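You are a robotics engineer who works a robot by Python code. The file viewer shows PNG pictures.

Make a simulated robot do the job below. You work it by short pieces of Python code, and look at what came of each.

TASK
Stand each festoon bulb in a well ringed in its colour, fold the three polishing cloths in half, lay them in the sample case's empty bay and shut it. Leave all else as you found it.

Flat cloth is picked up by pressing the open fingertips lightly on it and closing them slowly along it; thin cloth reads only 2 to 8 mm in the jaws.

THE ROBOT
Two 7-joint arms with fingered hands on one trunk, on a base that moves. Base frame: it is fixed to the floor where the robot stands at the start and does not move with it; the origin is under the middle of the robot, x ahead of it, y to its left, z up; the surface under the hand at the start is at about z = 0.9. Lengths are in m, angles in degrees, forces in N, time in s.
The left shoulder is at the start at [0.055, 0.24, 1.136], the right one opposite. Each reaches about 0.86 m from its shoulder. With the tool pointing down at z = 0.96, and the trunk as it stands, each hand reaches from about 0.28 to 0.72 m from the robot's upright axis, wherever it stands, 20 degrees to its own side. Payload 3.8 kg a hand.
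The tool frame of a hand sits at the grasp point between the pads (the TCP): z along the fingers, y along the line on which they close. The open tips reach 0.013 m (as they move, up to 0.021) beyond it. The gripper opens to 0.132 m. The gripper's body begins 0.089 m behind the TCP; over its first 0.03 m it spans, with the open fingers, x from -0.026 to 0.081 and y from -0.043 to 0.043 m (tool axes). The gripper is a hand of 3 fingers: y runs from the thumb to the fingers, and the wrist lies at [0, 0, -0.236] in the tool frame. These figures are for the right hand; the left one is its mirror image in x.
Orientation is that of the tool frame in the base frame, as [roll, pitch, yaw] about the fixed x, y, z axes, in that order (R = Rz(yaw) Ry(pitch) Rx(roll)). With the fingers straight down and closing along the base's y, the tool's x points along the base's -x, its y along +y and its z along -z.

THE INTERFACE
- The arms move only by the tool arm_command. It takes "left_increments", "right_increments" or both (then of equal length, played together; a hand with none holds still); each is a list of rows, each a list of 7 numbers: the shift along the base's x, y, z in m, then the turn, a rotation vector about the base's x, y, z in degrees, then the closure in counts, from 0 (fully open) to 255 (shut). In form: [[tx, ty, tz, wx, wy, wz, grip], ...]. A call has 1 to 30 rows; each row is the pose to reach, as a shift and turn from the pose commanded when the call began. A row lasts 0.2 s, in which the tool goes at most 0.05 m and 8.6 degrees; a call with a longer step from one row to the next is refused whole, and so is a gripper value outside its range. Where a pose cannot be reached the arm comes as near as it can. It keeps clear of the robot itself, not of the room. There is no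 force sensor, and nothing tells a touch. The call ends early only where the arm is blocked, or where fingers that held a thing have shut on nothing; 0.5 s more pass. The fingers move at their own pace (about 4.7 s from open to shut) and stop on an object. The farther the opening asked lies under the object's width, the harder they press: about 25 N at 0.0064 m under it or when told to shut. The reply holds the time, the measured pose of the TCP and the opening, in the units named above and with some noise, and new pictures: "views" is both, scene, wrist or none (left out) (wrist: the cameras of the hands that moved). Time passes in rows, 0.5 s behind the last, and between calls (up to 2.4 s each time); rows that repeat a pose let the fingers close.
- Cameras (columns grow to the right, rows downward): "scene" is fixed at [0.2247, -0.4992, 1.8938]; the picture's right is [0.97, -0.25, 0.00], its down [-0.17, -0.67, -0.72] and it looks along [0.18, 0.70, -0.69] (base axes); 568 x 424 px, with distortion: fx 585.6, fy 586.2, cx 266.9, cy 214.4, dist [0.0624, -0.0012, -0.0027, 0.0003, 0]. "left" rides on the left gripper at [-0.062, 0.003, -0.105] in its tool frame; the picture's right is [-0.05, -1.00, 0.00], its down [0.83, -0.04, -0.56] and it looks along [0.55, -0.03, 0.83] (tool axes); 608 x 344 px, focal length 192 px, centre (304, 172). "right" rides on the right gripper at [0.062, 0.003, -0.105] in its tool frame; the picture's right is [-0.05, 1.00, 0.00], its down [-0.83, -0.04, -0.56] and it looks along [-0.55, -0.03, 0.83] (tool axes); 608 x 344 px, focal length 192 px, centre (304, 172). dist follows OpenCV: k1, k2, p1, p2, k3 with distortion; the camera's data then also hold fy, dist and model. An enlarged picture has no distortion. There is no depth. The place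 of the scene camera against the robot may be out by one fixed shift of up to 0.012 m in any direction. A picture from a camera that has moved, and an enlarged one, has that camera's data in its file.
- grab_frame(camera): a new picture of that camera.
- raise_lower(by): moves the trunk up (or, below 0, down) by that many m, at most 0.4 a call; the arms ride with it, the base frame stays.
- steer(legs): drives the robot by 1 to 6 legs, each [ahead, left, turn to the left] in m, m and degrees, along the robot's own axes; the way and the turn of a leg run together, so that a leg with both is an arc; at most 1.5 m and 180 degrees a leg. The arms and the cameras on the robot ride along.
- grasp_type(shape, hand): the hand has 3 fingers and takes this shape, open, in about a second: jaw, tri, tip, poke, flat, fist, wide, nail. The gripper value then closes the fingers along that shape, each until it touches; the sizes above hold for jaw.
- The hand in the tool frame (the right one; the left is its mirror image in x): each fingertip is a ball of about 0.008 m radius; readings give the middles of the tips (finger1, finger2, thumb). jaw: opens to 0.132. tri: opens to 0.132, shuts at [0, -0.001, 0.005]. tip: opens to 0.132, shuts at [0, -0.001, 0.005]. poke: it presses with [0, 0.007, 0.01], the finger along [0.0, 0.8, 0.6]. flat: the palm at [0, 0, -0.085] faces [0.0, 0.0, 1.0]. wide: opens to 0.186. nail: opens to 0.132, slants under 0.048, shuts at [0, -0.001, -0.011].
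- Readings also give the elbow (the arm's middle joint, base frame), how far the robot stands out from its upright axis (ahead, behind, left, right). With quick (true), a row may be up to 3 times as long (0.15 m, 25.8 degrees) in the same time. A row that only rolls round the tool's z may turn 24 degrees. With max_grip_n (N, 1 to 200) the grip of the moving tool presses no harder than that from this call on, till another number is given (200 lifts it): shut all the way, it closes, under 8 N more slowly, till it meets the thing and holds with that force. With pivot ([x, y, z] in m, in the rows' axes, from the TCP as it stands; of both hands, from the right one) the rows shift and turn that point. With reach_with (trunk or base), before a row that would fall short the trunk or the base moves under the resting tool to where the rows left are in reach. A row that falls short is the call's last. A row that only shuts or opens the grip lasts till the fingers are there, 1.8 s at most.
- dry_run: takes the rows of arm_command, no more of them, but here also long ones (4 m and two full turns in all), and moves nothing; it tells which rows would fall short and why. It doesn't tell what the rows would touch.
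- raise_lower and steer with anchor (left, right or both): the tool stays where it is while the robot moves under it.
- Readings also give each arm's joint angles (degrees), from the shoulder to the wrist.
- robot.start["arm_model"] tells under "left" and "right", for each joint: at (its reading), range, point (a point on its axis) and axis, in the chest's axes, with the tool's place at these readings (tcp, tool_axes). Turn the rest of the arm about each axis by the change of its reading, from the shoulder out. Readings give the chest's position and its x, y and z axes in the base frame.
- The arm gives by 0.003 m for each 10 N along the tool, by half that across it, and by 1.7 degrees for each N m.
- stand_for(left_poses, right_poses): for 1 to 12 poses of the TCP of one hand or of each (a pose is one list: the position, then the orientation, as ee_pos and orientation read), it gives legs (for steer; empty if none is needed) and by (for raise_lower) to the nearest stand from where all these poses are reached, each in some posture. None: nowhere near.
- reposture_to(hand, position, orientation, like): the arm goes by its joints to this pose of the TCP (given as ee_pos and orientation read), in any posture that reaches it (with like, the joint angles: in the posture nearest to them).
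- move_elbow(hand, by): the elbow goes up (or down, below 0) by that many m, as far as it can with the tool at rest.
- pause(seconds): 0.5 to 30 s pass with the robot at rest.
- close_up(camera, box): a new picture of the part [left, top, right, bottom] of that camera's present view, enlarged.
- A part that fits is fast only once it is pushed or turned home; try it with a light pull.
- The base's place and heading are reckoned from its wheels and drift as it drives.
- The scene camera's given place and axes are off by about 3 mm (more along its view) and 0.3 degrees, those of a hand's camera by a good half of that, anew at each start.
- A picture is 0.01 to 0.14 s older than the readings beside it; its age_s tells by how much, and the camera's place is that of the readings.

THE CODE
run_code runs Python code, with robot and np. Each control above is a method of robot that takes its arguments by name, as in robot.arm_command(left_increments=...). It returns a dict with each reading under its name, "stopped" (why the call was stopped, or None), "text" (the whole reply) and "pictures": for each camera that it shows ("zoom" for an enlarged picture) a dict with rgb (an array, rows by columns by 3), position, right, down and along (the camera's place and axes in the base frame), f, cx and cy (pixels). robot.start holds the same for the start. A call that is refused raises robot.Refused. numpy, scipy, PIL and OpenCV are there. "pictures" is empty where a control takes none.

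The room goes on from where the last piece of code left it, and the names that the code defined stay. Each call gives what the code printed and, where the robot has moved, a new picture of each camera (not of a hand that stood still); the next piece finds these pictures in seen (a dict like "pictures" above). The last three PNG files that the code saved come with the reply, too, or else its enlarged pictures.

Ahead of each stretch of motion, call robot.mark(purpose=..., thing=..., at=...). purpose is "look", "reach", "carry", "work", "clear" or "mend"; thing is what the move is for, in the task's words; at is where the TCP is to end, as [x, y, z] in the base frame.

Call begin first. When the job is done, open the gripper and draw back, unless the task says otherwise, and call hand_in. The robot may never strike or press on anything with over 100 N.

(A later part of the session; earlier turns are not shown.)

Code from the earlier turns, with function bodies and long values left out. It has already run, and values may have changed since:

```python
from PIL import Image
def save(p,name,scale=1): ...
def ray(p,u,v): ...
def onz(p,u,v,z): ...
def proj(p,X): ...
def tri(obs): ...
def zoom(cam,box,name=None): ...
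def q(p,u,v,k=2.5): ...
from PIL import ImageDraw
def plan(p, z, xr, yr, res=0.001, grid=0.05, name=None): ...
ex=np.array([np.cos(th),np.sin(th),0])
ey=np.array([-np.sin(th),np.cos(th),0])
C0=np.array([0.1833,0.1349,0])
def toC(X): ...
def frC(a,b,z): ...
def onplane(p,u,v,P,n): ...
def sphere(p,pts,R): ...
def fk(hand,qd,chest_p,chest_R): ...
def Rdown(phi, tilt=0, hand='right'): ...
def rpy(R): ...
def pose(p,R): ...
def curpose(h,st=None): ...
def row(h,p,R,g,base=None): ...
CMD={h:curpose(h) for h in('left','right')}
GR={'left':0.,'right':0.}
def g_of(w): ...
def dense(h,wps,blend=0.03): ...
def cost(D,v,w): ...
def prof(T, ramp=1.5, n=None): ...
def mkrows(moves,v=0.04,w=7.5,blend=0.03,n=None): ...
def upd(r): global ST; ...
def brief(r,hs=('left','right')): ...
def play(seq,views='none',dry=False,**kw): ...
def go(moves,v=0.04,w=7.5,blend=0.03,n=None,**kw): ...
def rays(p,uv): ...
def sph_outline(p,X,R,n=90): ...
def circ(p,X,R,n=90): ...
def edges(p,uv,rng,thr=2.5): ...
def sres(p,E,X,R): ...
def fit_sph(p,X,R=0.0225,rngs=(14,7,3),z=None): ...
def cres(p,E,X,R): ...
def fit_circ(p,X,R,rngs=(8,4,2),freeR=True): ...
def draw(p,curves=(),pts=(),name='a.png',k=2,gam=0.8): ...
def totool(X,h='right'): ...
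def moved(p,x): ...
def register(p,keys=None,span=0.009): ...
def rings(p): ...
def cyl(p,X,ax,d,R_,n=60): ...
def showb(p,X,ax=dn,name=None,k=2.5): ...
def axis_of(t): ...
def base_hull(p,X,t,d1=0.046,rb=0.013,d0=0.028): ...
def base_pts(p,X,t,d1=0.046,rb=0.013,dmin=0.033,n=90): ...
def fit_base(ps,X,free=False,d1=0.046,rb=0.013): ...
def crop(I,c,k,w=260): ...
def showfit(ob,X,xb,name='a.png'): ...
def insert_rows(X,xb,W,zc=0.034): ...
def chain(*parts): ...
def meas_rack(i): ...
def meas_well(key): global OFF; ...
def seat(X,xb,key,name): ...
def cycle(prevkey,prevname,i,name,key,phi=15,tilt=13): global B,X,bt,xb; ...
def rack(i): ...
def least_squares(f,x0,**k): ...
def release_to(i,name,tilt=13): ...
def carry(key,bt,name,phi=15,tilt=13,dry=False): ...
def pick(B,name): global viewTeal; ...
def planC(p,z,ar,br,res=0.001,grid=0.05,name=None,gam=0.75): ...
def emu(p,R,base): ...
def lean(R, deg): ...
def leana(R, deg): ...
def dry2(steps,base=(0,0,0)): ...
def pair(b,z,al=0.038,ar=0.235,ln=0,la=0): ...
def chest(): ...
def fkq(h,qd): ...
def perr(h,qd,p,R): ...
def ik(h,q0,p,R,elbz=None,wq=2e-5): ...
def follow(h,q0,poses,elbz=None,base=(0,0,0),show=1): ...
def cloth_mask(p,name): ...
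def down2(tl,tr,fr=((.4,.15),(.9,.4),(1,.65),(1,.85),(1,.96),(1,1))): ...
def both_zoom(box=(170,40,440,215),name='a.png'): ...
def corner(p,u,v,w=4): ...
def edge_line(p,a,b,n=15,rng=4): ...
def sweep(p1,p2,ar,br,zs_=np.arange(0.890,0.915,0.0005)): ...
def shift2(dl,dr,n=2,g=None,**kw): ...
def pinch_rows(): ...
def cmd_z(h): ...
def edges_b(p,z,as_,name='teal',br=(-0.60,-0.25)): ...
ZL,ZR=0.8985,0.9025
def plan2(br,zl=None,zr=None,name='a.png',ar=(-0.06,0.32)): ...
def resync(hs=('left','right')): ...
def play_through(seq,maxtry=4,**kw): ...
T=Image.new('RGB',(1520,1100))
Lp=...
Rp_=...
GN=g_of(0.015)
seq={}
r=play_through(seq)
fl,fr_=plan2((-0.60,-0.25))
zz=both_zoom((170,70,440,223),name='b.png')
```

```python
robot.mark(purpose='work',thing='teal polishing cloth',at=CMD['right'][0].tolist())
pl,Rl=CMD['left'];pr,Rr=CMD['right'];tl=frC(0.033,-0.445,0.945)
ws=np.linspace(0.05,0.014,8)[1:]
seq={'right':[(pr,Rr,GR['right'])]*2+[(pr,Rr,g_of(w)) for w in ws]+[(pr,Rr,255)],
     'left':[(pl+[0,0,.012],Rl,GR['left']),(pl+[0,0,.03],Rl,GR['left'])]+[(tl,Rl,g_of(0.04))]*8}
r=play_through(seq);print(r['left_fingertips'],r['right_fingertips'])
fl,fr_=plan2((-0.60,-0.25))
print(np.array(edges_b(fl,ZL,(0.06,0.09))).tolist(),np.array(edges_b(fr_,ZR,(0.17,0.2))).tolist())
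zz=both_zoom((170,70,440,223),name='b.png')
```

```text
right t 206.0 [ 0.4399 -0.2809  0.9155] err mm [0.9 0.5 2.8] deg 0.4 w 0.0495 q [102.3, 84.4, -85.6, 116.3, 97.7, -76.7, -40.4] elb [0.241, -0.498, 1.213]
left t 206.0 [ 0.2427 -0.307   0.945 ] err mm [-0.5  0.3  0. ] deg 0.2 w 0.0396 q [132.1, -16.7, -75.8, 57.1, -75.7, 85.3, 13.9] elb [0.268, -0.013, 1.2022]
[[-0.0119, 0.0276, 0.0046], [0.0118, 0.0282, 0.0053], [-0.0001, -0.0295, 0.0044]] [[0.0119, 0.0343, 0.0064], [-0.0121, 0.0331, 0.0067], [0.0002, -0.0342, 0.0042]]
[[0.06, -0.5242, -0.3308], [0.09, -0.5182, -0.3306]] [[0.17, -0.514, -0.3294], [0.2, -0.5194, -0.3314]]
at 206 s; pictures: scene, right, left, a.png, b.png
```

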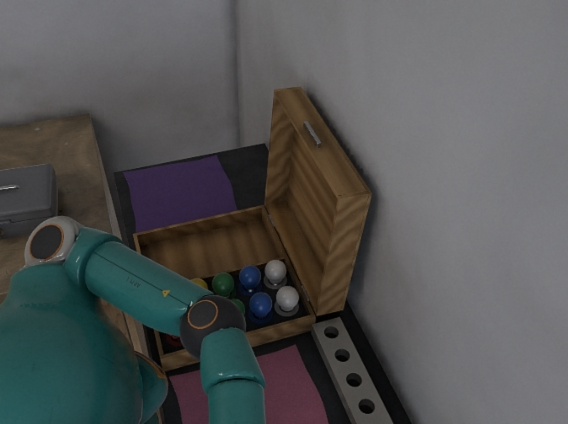

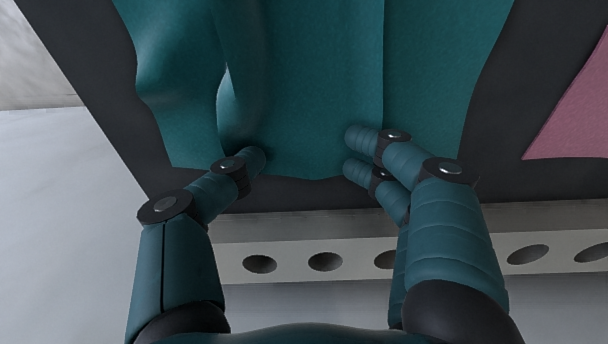

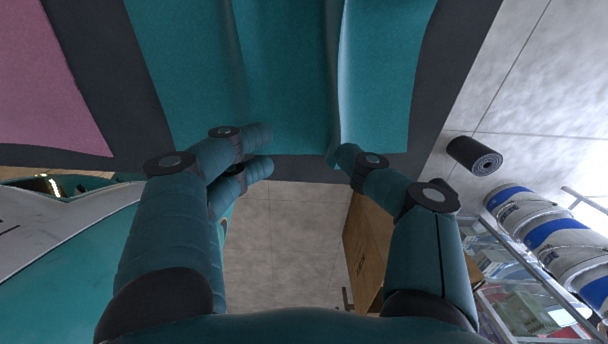

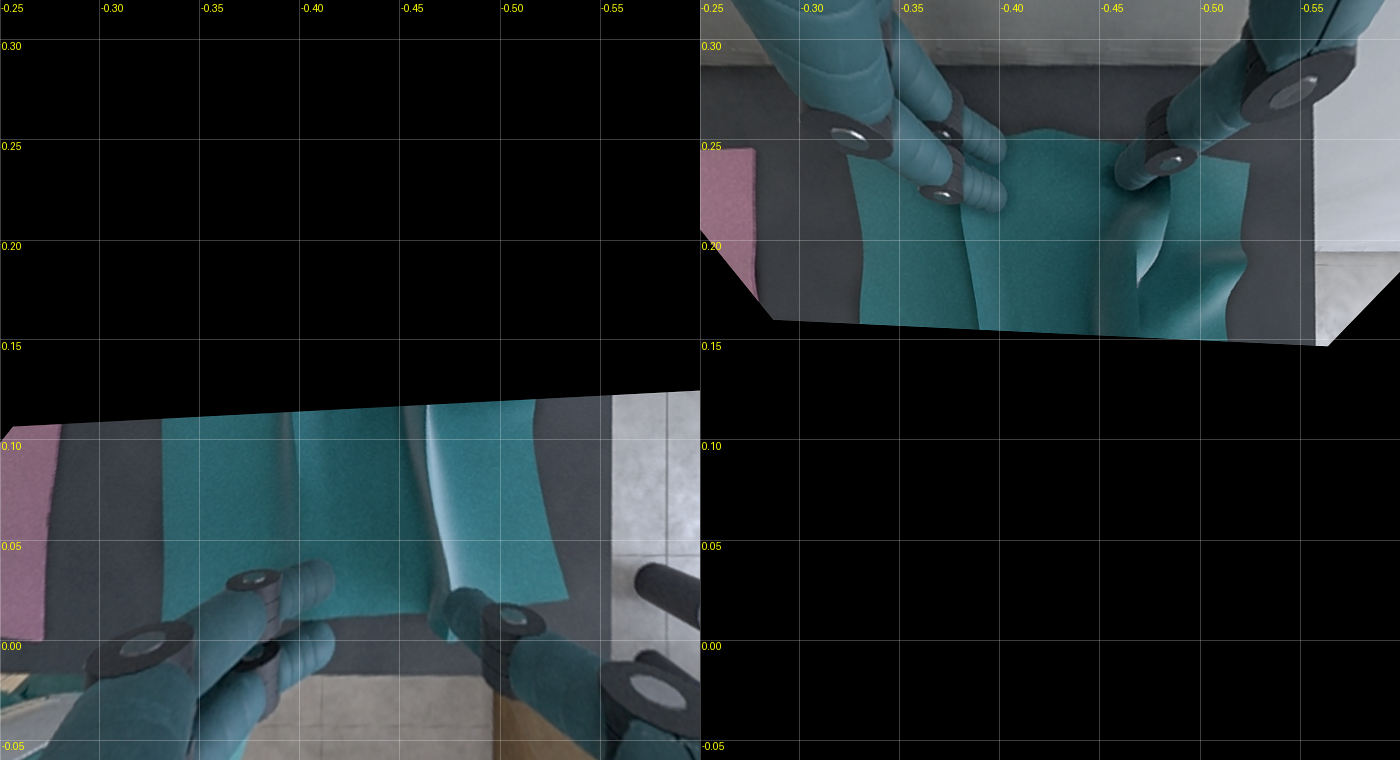

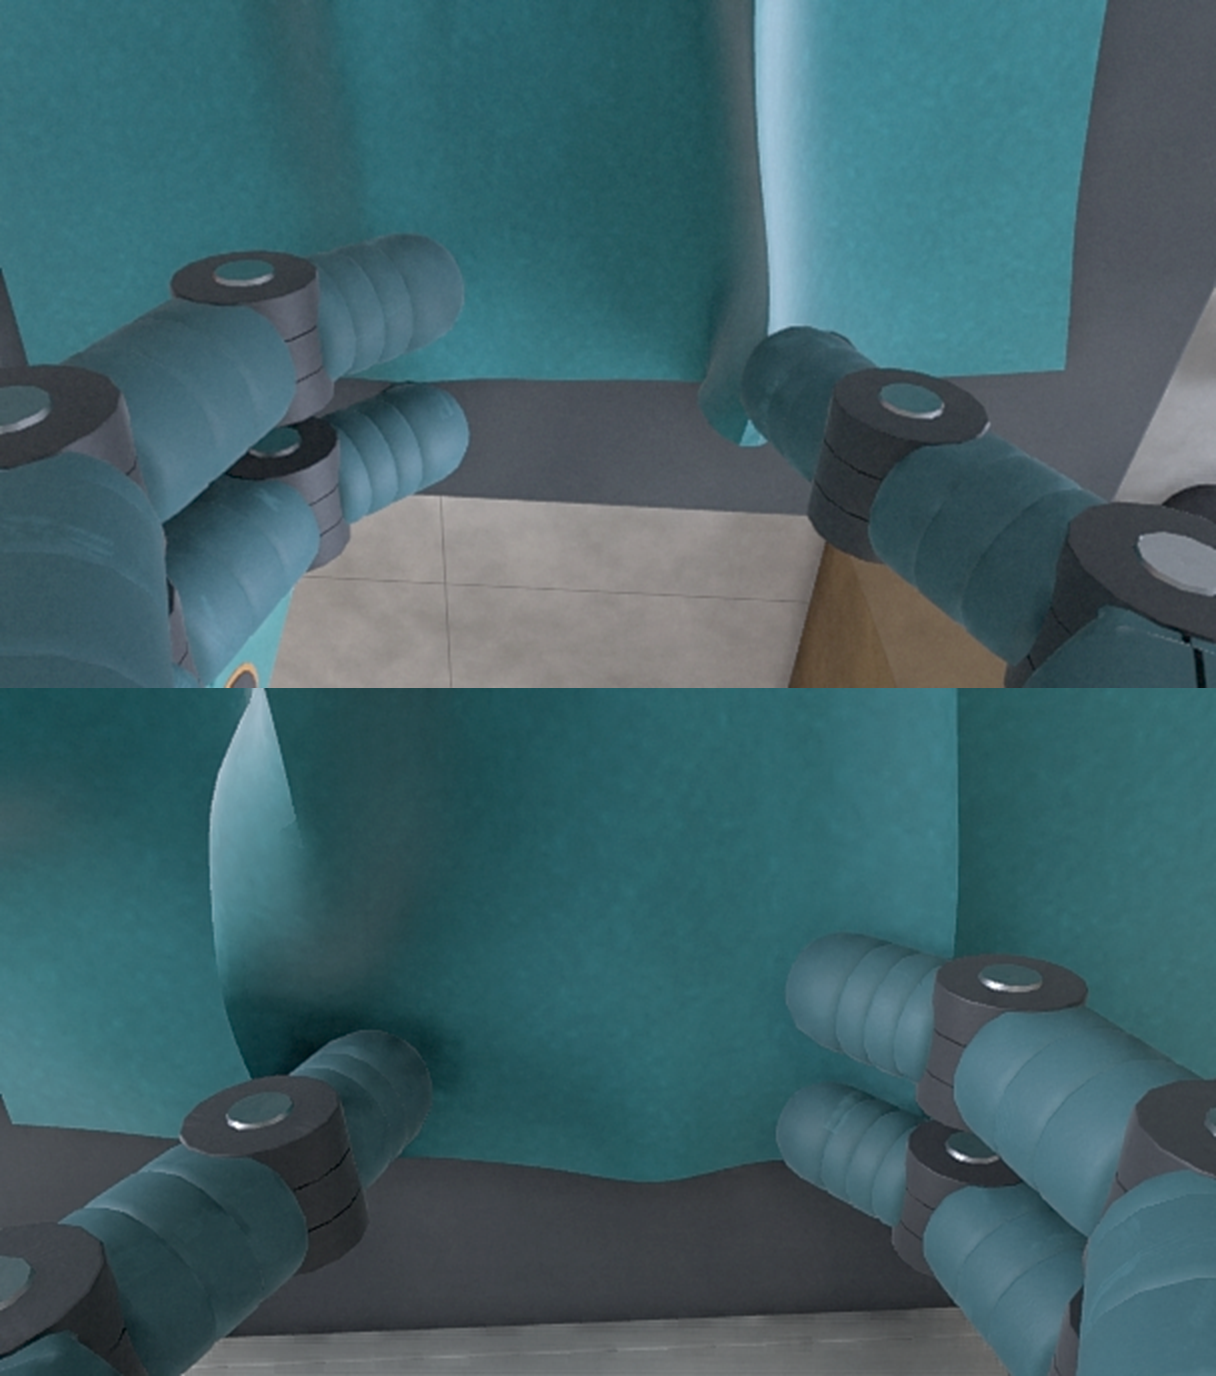

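```python
pr,Rr=CMD['right']
seq={'right':[(pr+[0,0,.0008],Rr,255),(pr+[0,0,.0015],Rr,255)]+[(pr+[0,0,.0015],Rr,255)]*4}
r=play_through(seq);print(r['right_fingertips'])
zz=both_zoom((170,70,440,223),name='b.png')
```

```text
right t 207.3 [ 0.4399 -0.2814  0.9154] err mm [ 0.9 -0.   1.2] deg 0.5 w 0.0504 q [102.3, 84.4, -85.6, 116.3, 97.6, -76.9, -40.3] elb [0.241, -0.498, 1.213]
[[0.0121, 0.0335, 0.0051], [-0.0113, 0.0333, 0.0054], [0.0002, -0.0342, 0.0042]]
at 207 s; pictures: scene, b.png
```

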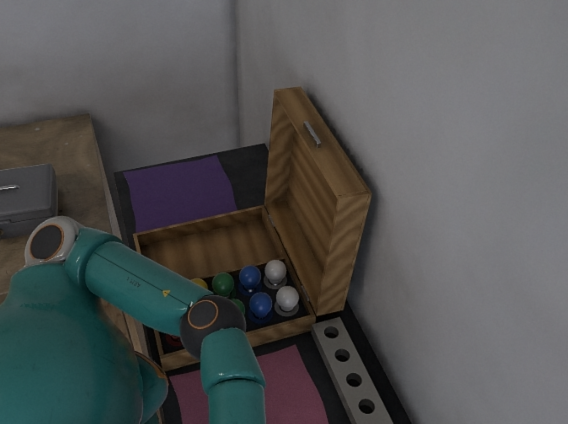

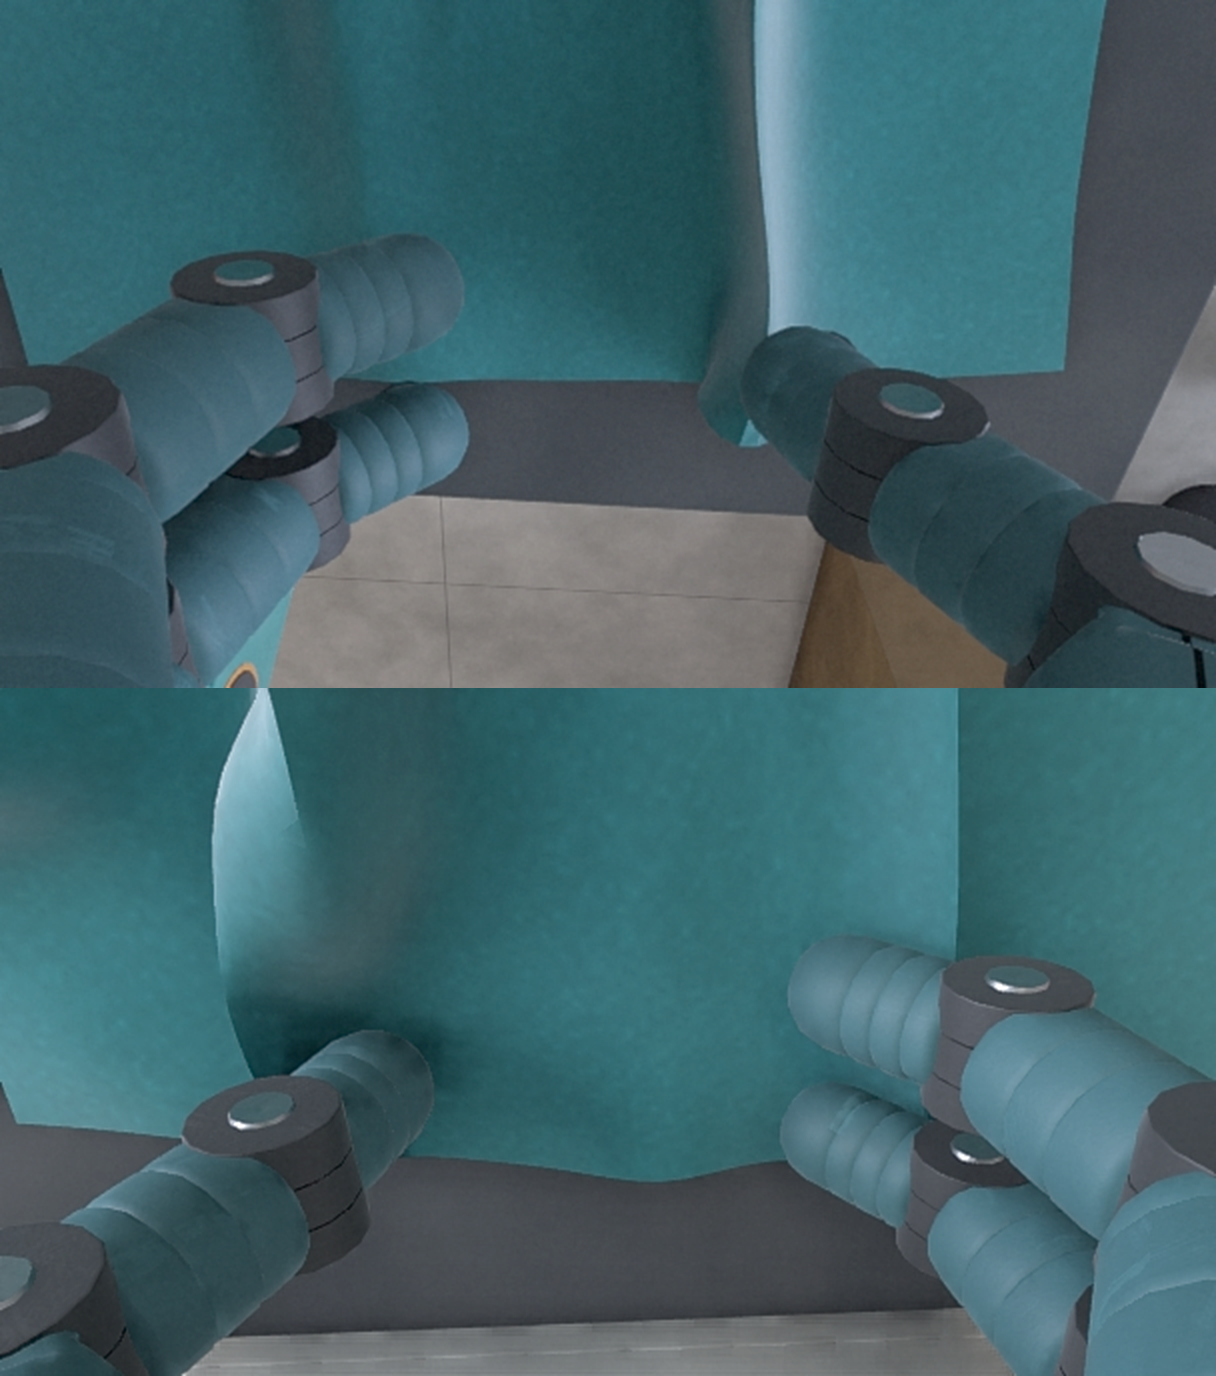

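```python
pr,Rr=CMD['right']
seq={'right':[(pr+[0,0,.0002*i],Rr,255) for i in(1,2,3,3,3)]}
r=play_through(seq,max_grip_n=200);print(r['right_fingertips'])
zz=both_zoom((170,70,440,223),name='b.png')
```

```text
right t 208.6 [ 0.4399 -0.2813  0.9152] err mm [0.9 0.1 0.4] deg 0.4 w 0.0506 q [102.4, 84.3, -85.6, 116.3, 97.6, -77.0, -40.2] elb [0.2421, -0.4981, 1.2129]
[[0.0121, 0.0335, 0.0051], [-0.0113, 0.0333, 0.0054], [0.0002, -0.0342, 0.0042]]
at 209 s; pictures: scene, b.png
```

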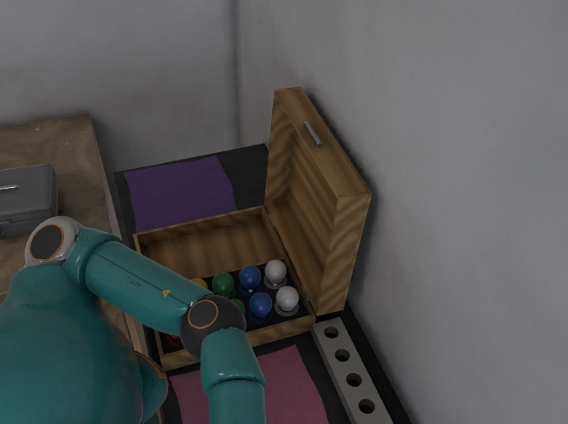

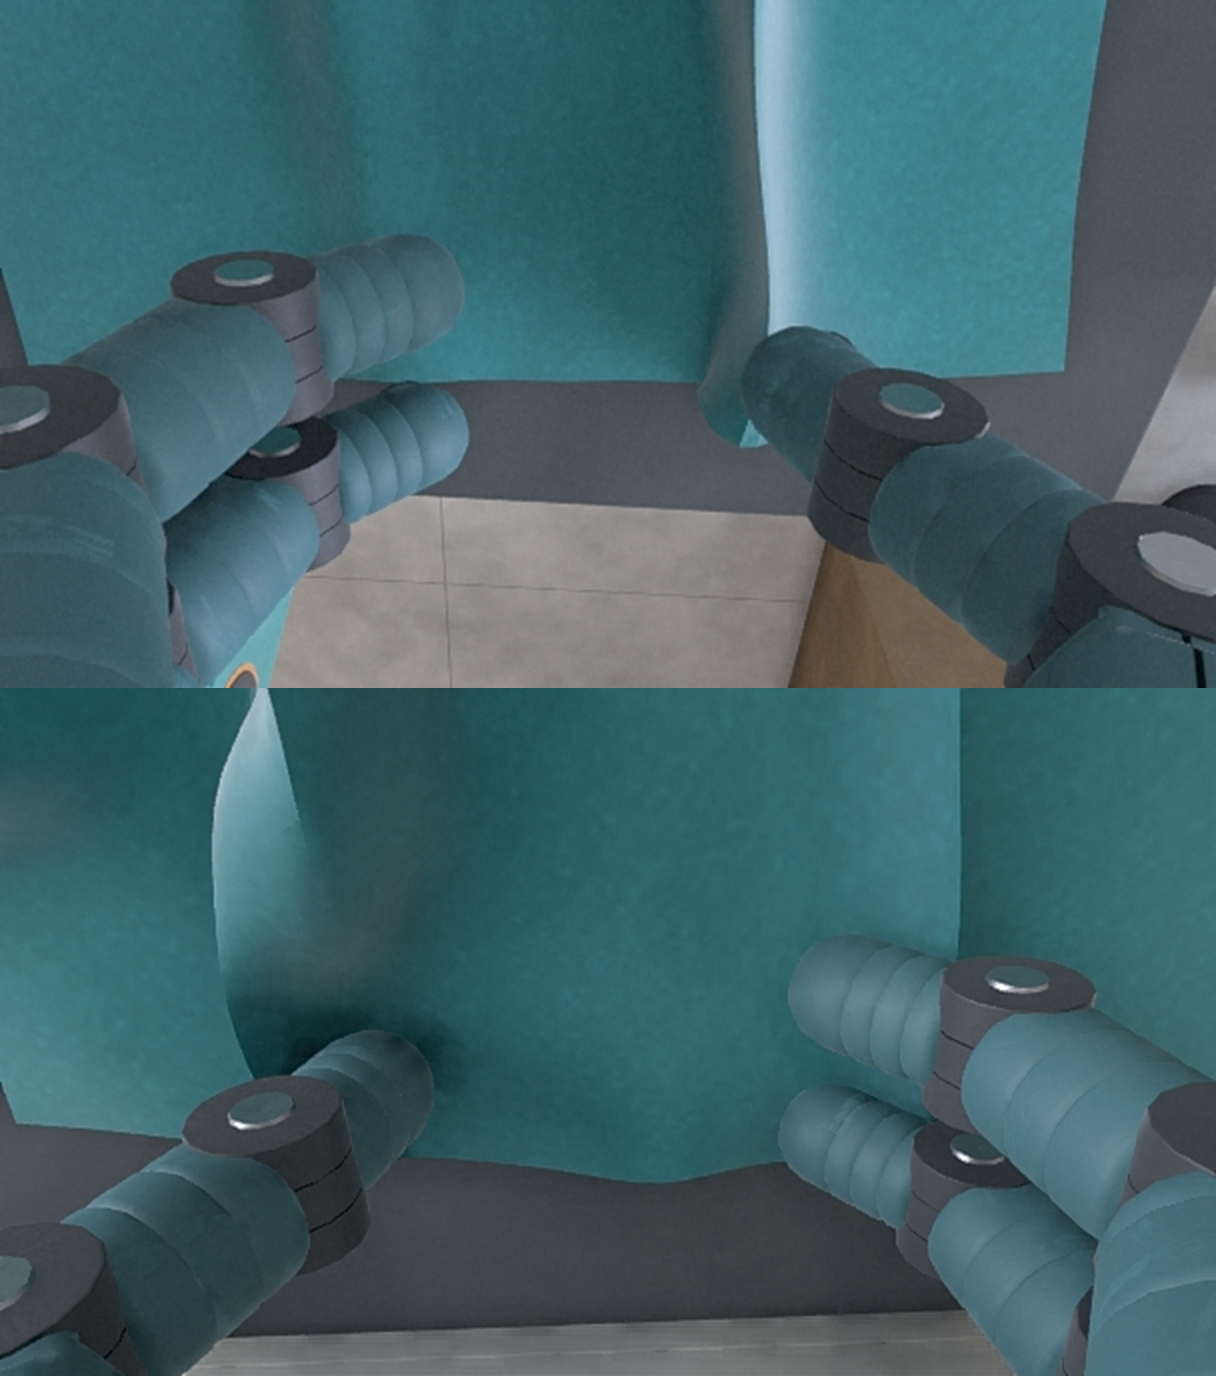

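```python
for k in range(4):
    pr,Rr=CMD['right']
    r=play_through({'right':[(pr+[0,0,.0005],Rr,255)]},maxtry=1);print(r['right_fingertips'])
    if r['right_gripper_width']<0.046 or r.get('stopped'): break
zz=both_zoom((170,70,440,223),name='b.png')
```

```text
right t 209.1 [ 0.4398 -0.2814  0.9157] err mm [ 0.8 -0.   0.4] deg 0.3 w 0.0499 q [102.4, 84.4, -85.5, 116.2, 97.7, -77.0, -40.3] elb [0.2413, -0.4981, 1.2131]
[[0.0123, 0.0336, 0.0061], [-0.0113, 0.0333, 0.0054], [0.0002, -0.0342, 0.0042]]
right t 209.5 [ 0.4399 -0.2814  0.9158] err mm [ 0.9 -0.   0. ] deg 0.4 w 0.0499 q [102.4, 84.4, -85.5, 116.3, 97.7, -77.0, -40.3] elb [0.2413, -0.4981, 1.2131]
[[0.0114, 0.0333, 0.0051], [-0.0113, 0.0333, 0.0054], [0.0002, -0.0342, 0.0042]]
right t 210.0 [ 0.4399 -0.2813  0.9157] err mm [ 0.9  0.1 -0.6] deg 0.4 w 0.0506 q [102.4, 84.4, -85.5, 116.3, 97.7, -77.0, -40.3] elb [0.2413, -0.4981, 1.2131]
[[0.0114, 0.0333, 0.0051], [-0.0113, 0.0333, 0.0054], [0.0002, -0.0342, 0.0042]]
right t 210.4 [ 0.4398 -0.2812  0.9169] err mm [0.8 0.2 0.1] deg 0.4 w 0.0506 q [102.5, 84.4, -85.5, 116.3, 97.8, -77.2, -40.3] elb [0.241, -0.4979, 1.214]
[[0.0114, 0.0333, 0.0051], [-0.0113, 0.0333, 0.0054], [0.0002, -0.0342, 0.0042]]
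at 210 s; pictures: scene, b.png
```

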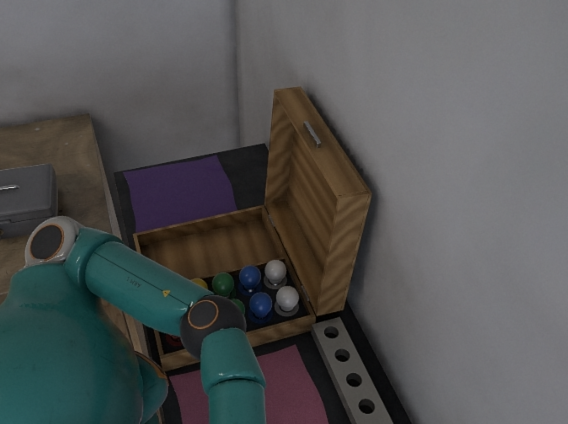

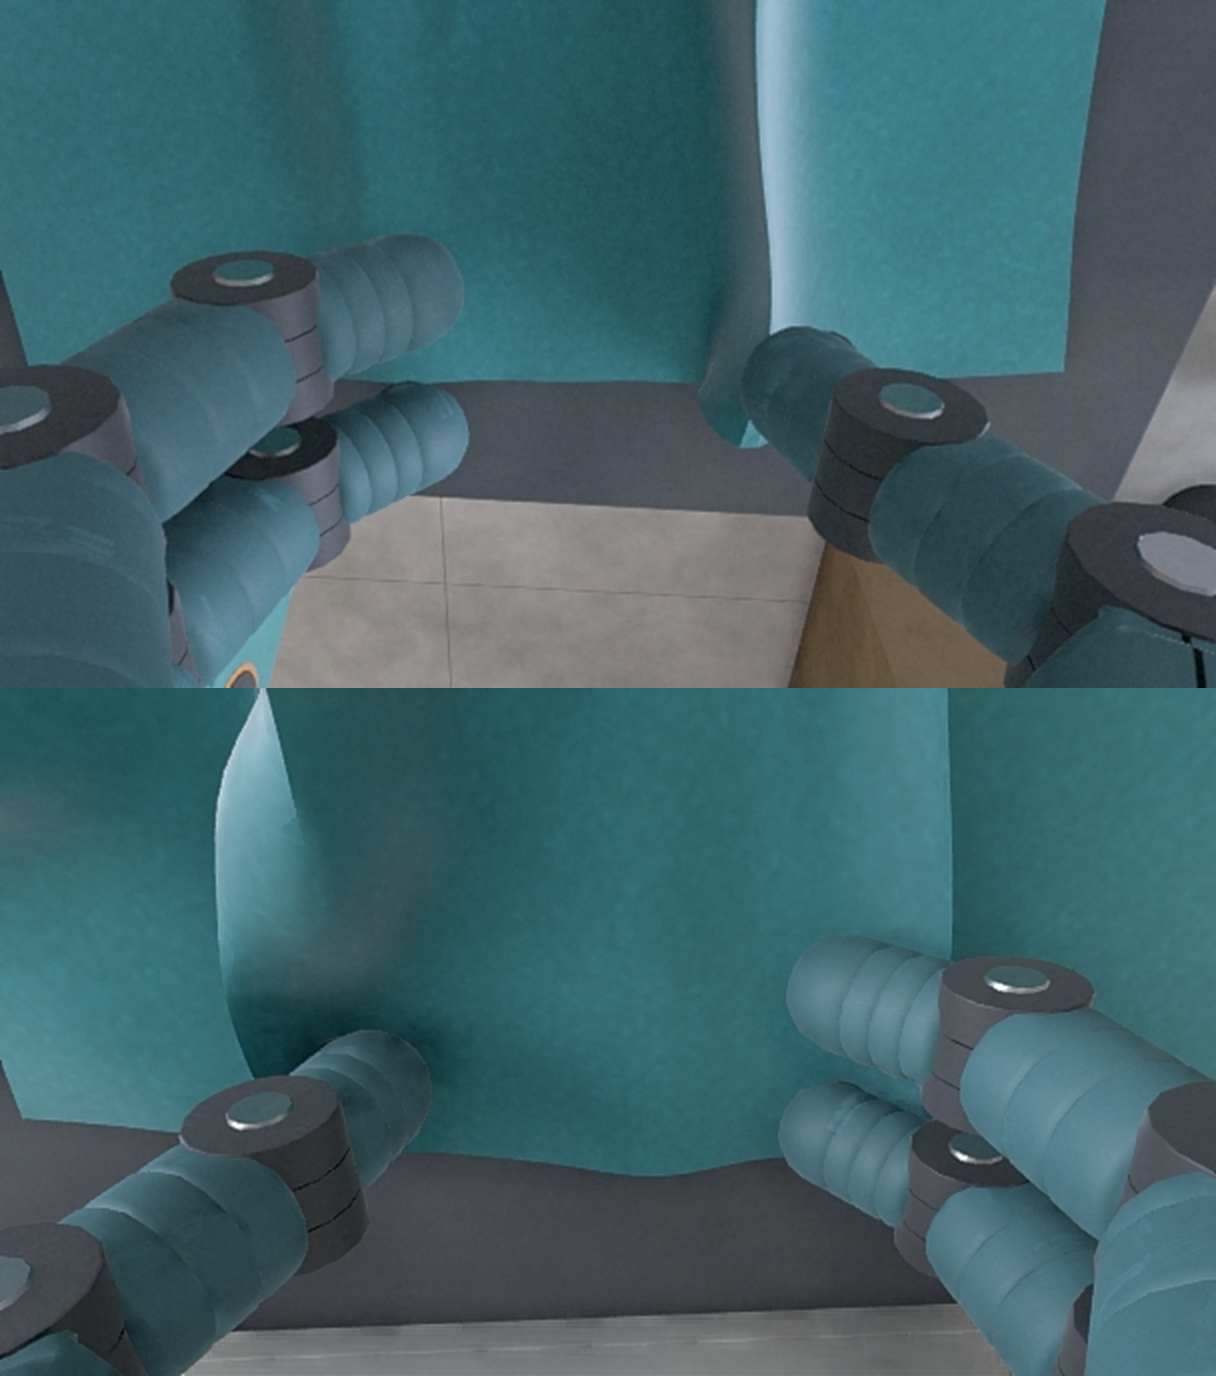

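```python
pr,Rr=CMD['right'];p1=pr+[0,0,-.0003]
r=play_through({'right':[(p1,Rr,g_of(0.057)),(p1,Rr,255)]},maxtry=1);print(r['right_fingertips'])
zz=both_zoom((170,70,440,223),name='b.png')
```

```text
right t 213.3 [ 0.4399 -0.2812  0.9169] err mm [0.9 0.2 0.4] deg 0.4 w 0.0 q [102.5, 84.4, -85.5, 116.3, 97.8, -77.2, -40.3] elb [0.241, -0.4979, 1.214]
[[0.0122, 0.0028, 0.0064], [-0.0118, 0.0036, 0.0065], [-0.0002, -0.0062, 0.0048]]
at 214 s; pictures: scene, right, b.png
```

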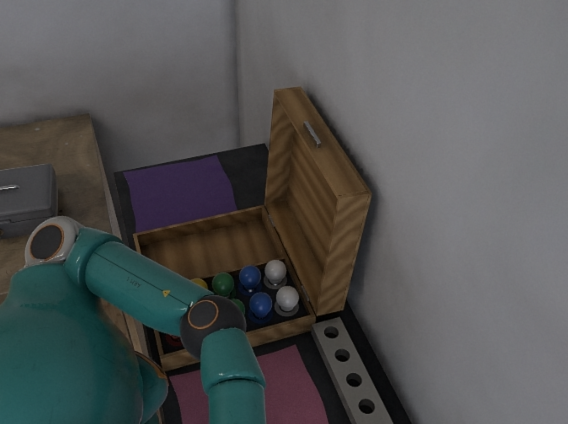

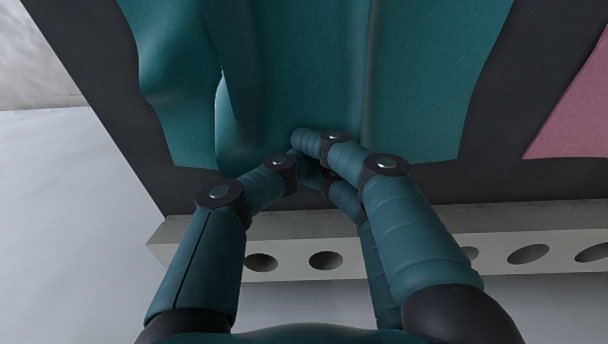

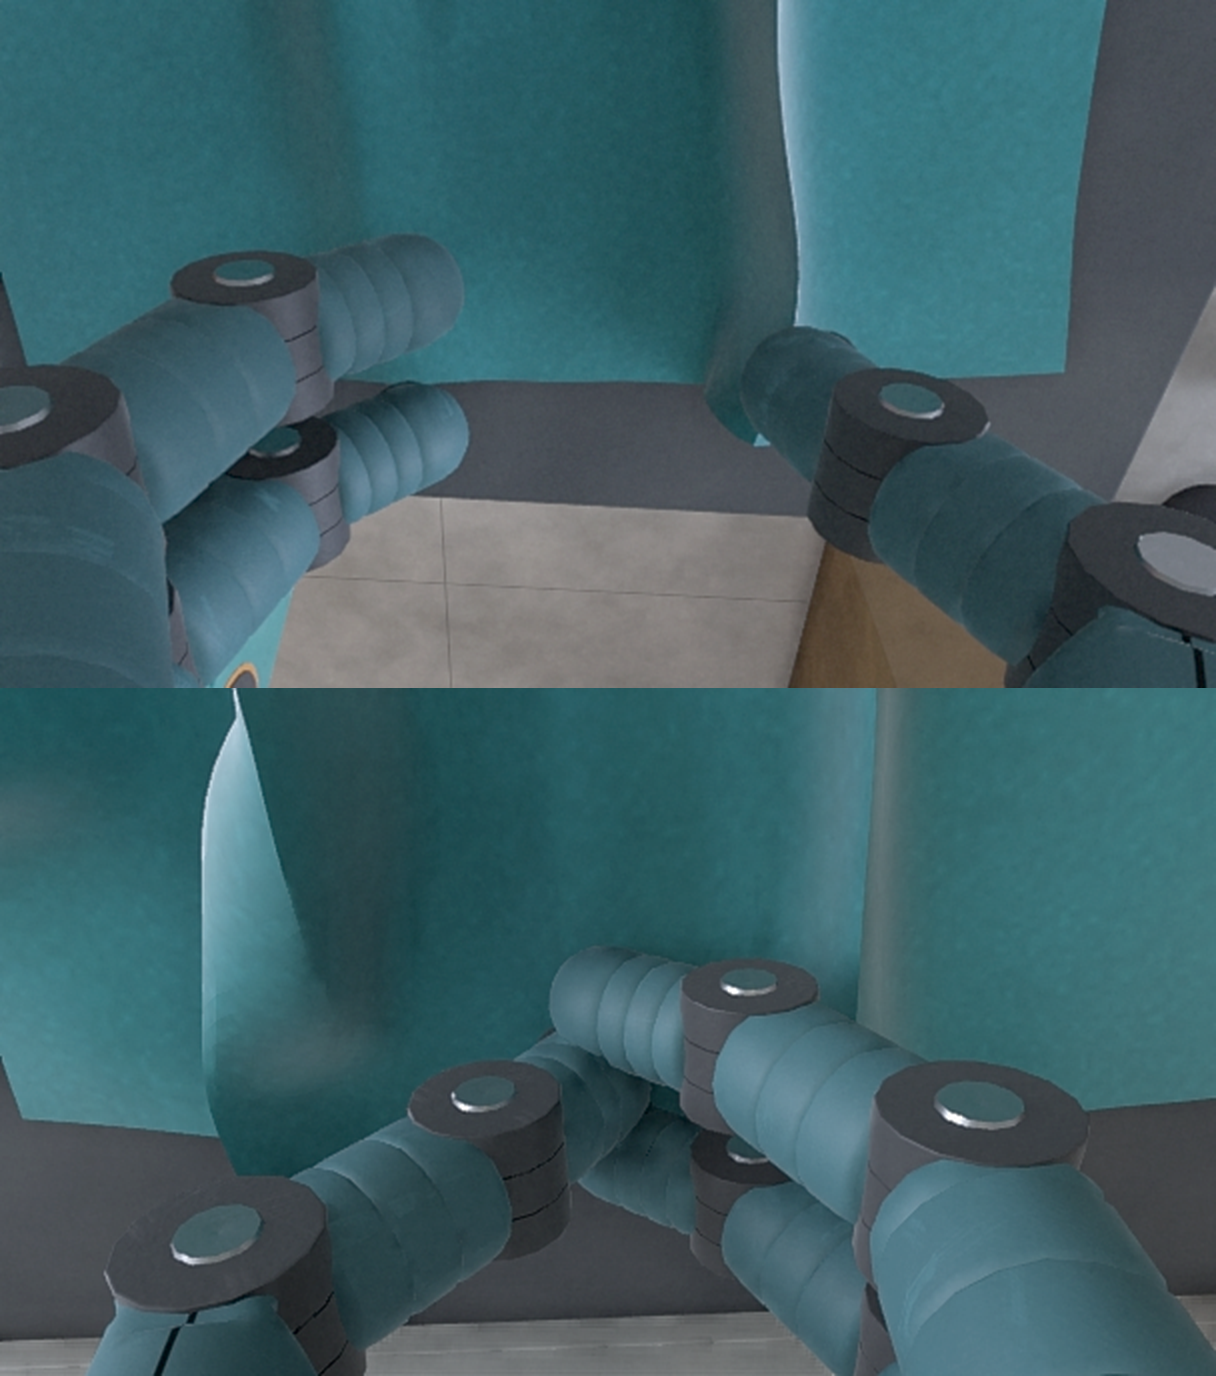

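```python
robot.mark(purpose='mend',thing='teal polishing cloth',at=CMD['right'][0].tolist())
pr,Rr=CMD['right'];pc=frC(0.230,-0.433,0.915)
g=g_of(0.042)
L=[(pr+[0,0,.004],Rr,g_of(0.015)),(pc+[0,0,.006],Rr,g),(pc+[0,0,.006],Rr,g),(pc+[0,0,.002],Rr,g),(pc,Rr,g)]
L+=[(pc+[0,0,-.00015*i],Rr,255) for i in range(1,10)]
r=play_through({'right':L},maxtry=3);print(r['right_fingertips'])
zz=both_zoom((170,70,440,223),name='b.png')
```

```text
right t 218.8 [ 0.4394 -0.2834  0.9161] err mm [ 0.3 -0.1  2.4] deg 0.5 w 0.0 q [102.1, 84.7, -85.3, 116.4, 97.5, -77.0, -40.5] elb [0.24, -0.499, 1.2131]
[[0.0122, 0.0114, 0.0045], [-0.0121, 0.0095, 0.0053], [0.0009, -0.0051, 0.004]]
at 219 s; pictures: scene, b.png
```

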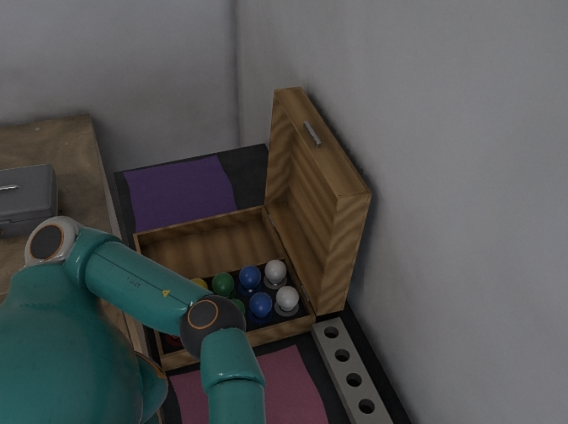

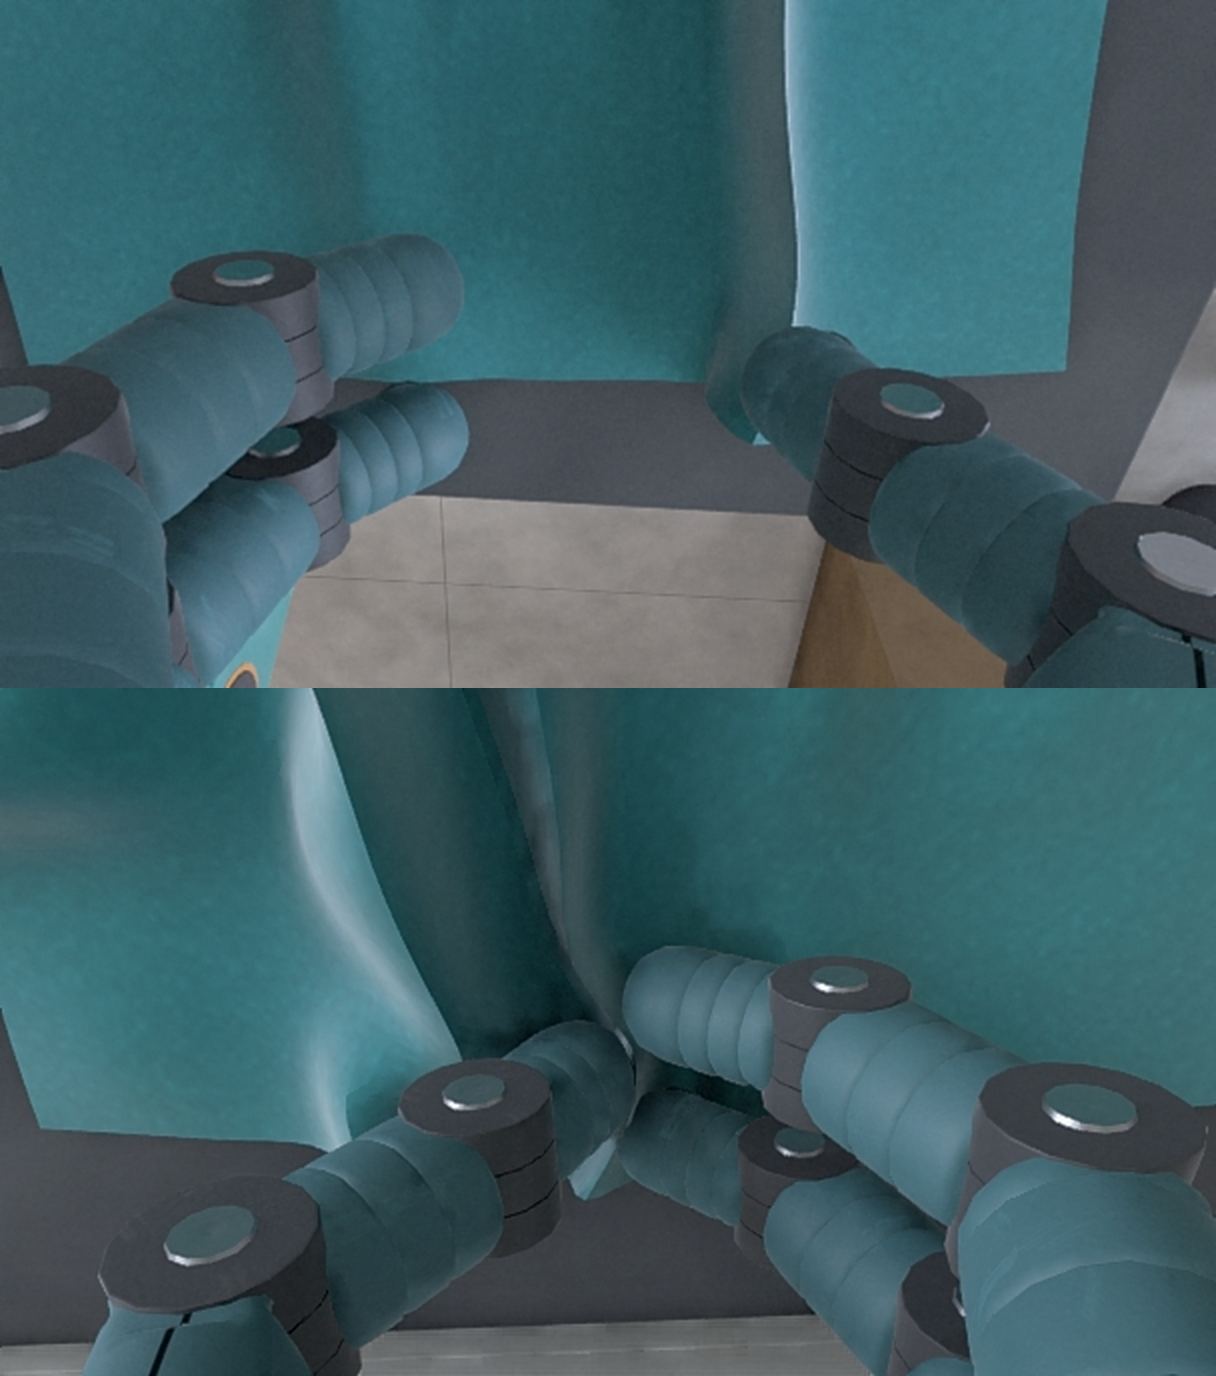

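```python
robot.mark(purpose='work',thing='teal polishing cloth',at=frC(0.034,-0.447,0.911).tolist())
pl,Rl=CMD['left'];pa=frC(0.035,-0.443,0.9105);pc=frC(0.035,-0.447,0.9105);g=g_of(0.040)
L=[(pa+[0,0,.034],Rl,g_of(0.017)),(pa+[0,0,.034],Rl,g_of(0.017)),(pa+[0,0,.02],Rl,g_of(0.017)),(pa+[0,0,.011],Rl,g_of(0.017)),(pc+[0,0,.010],Rl,g),(pc+[0,0,.010],Rl,g),(pc+[0,0,.003],Rl,g),(pc,Rl,g)]
L+=[(pc+[0,0,-.00015*i],Rl,255) for i in range(1,10)]
r=play_through({'left':L},maxtry=3,max_grip_n=200);print(r['left_fingertips'],r['right_fingertips'])
zz=both_zoom((170,70,440,223),name='b.png');fl,fr_=plan2((-0.60,-0.25))
```

```text
left t 224.4 [ 0.2451 -0.309   0.9107] err mm [-0.3  0.2  1.5] deg 0.2 w 0.0037 q [128.9, -18.5, -79.0, 56.2, -77.4, 82.5, 13.5] elb [0.2679, -0.016, 1.1821]
[[-0.013, 0.0052, 0.005], [0.0115, 0.0051, 0.0014], [-0.0002, -0.0071, 0.0021]] [[0.0122, 0.0114, 0.0045], [-0.0121, 0.0095, 0.0053], [0.0009, -0.0051, 0.004]]
at 224 s; pictures: scene, left, b.png, a.png
```

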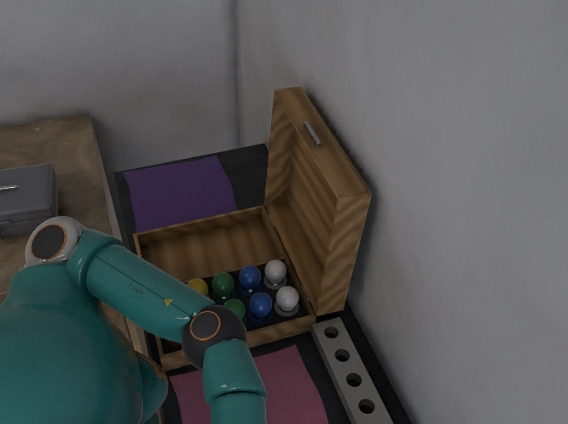

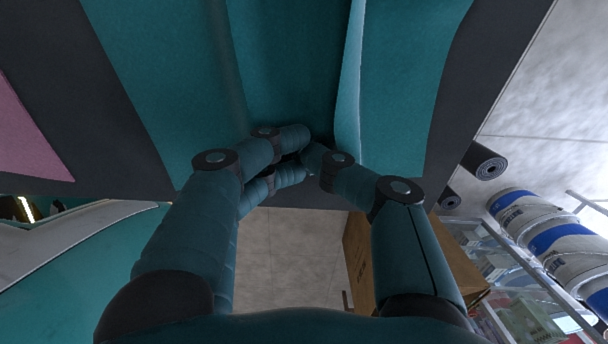

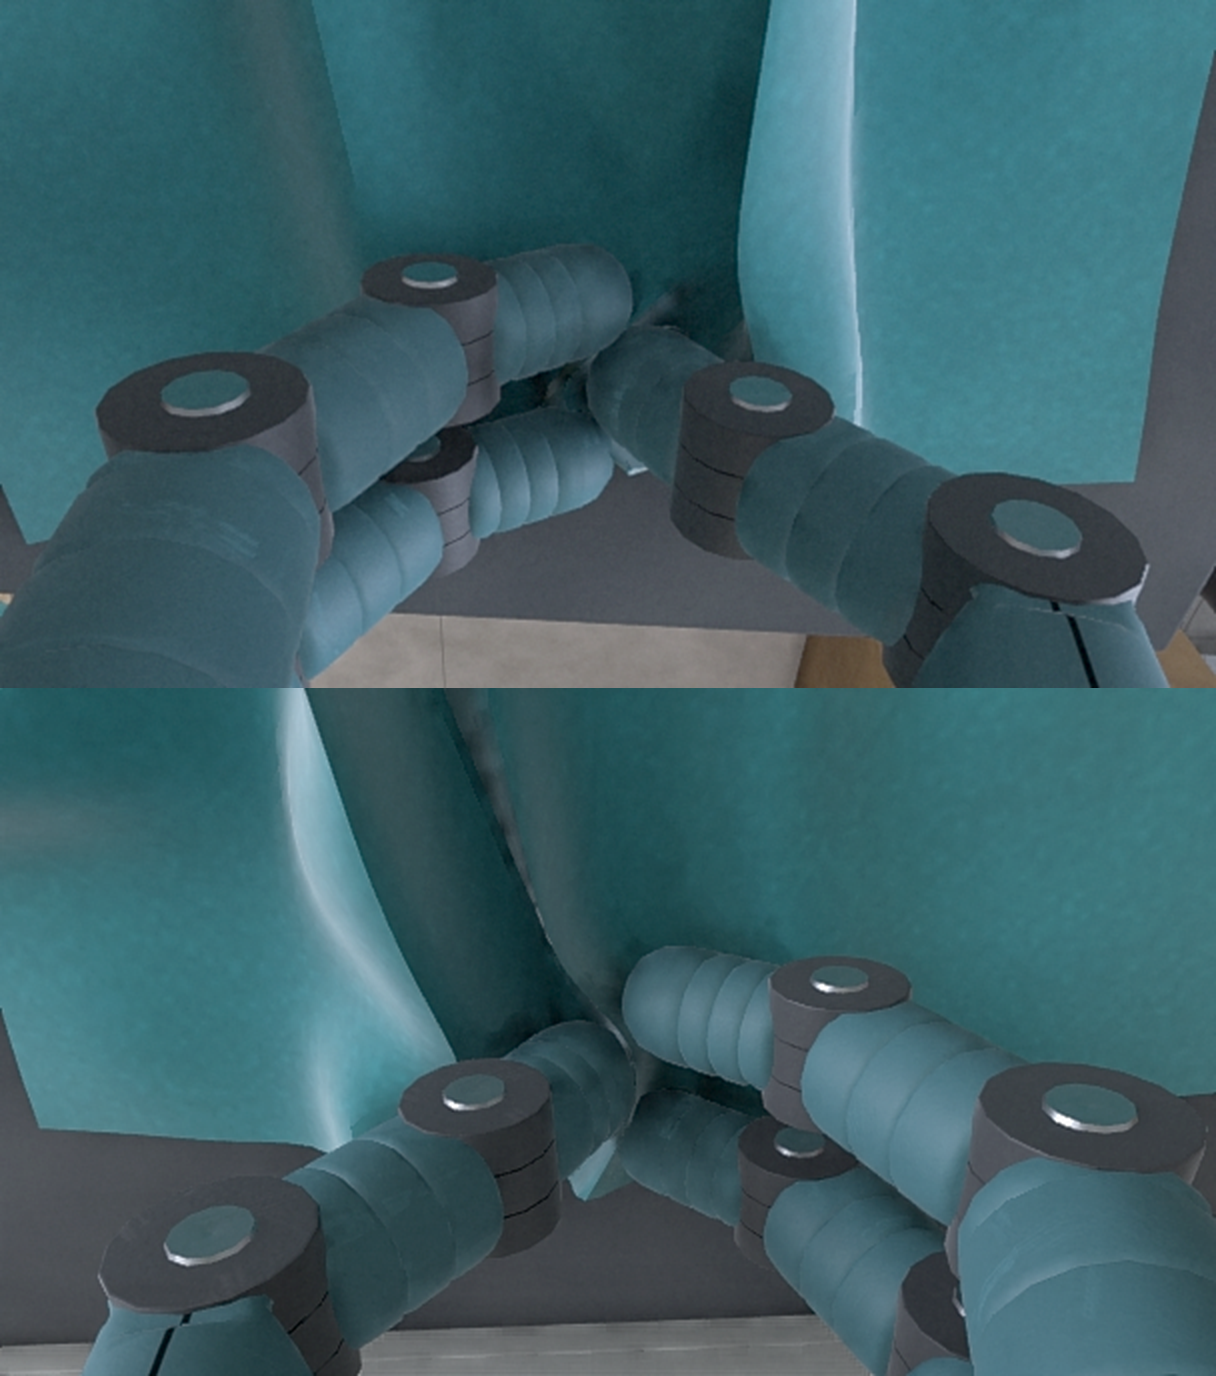

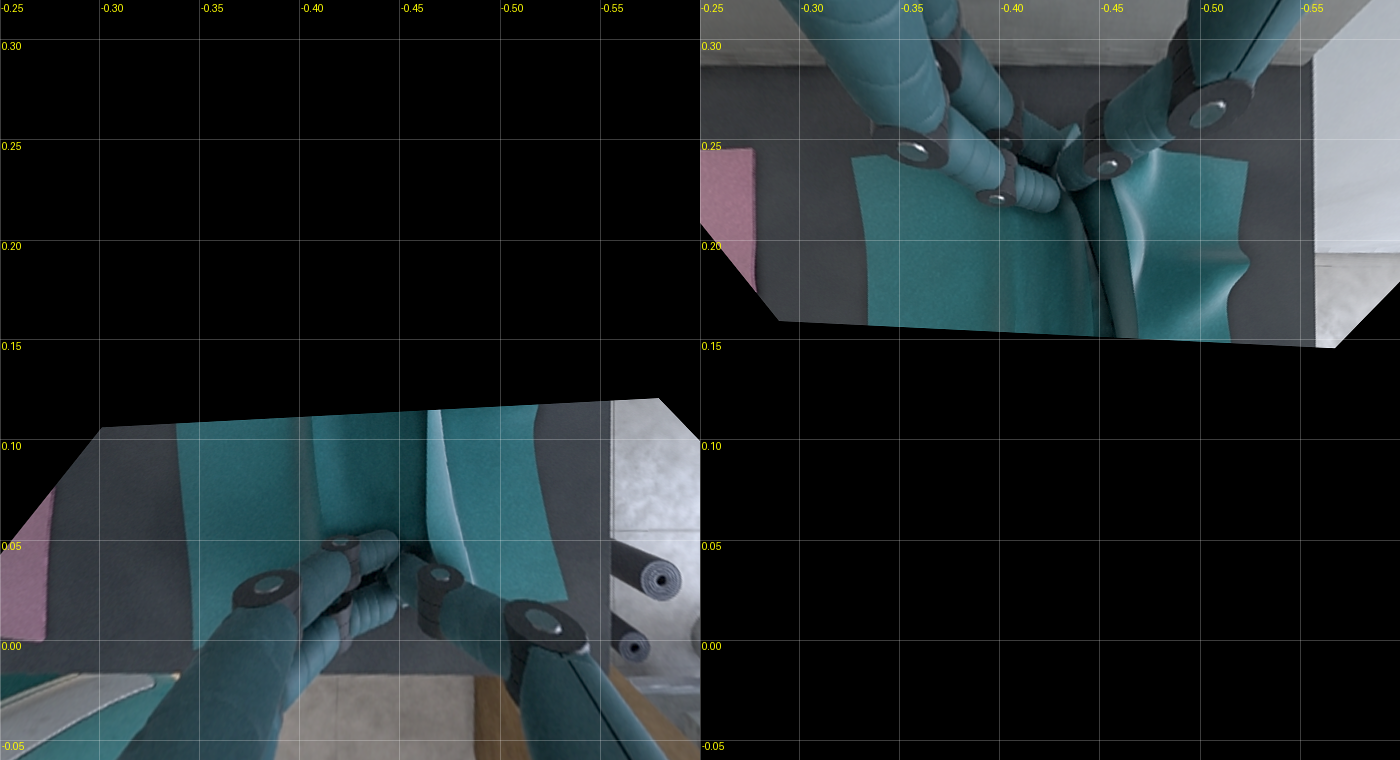

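```python
robot.mark(purpose='work',thing='teal polishing cloth',at=(CMD['right'][0]+[0,0,.05]).tolist())
seq={}
for h,d in(('left',ey*0.012+ex*0.002),('right',-ex*0.001)):
    p0,R=CMD[h];seq[h]=[(p0+d*dz/0.055+[0,0,dz],R,255) for dz in(0.003,0.008,0.015,0.025,0.036,0.047,0.055)]
r=play_through(seq,maxtry=1);print(r['left_fingertips'],r['right_fingertips'])
zz=both_zoom((130,20,480,218),name='b.png')
```

```text
left t 226.3 [ 0.2467 -0.2969  0.964 ] err mm [ 0.1  0.2 -0.2] deg 0.2 w 0.0033 q [133.0, -13.5, -74.6, 60.6, -74.8, 86.5, 14.9] elb [0.277, -0.0019, 1.2139]
right t 226.3 [ 0.4387 -0.2837  0.9688] err mm [ 0.6 -0.3  0.1] deg 0.4 w 0.0 q [106.5, 86.4, -81.4, 115.6, 102.9, -83.8, -41.7] elb [0.232, -0.4999, 1.229]
[[-0.013, 0.0052, 0.005], [0.012, 0.0064, 0.0002], [0.0002, -0.0061, 0.0016]] [[0.0127, 0.009, 0.003], [-0.0121, 0.0095, 0.0053], [-0.0004, -0.0042, 0.0032]]
at 227 s; pictures: scene, right, left, b.png
```

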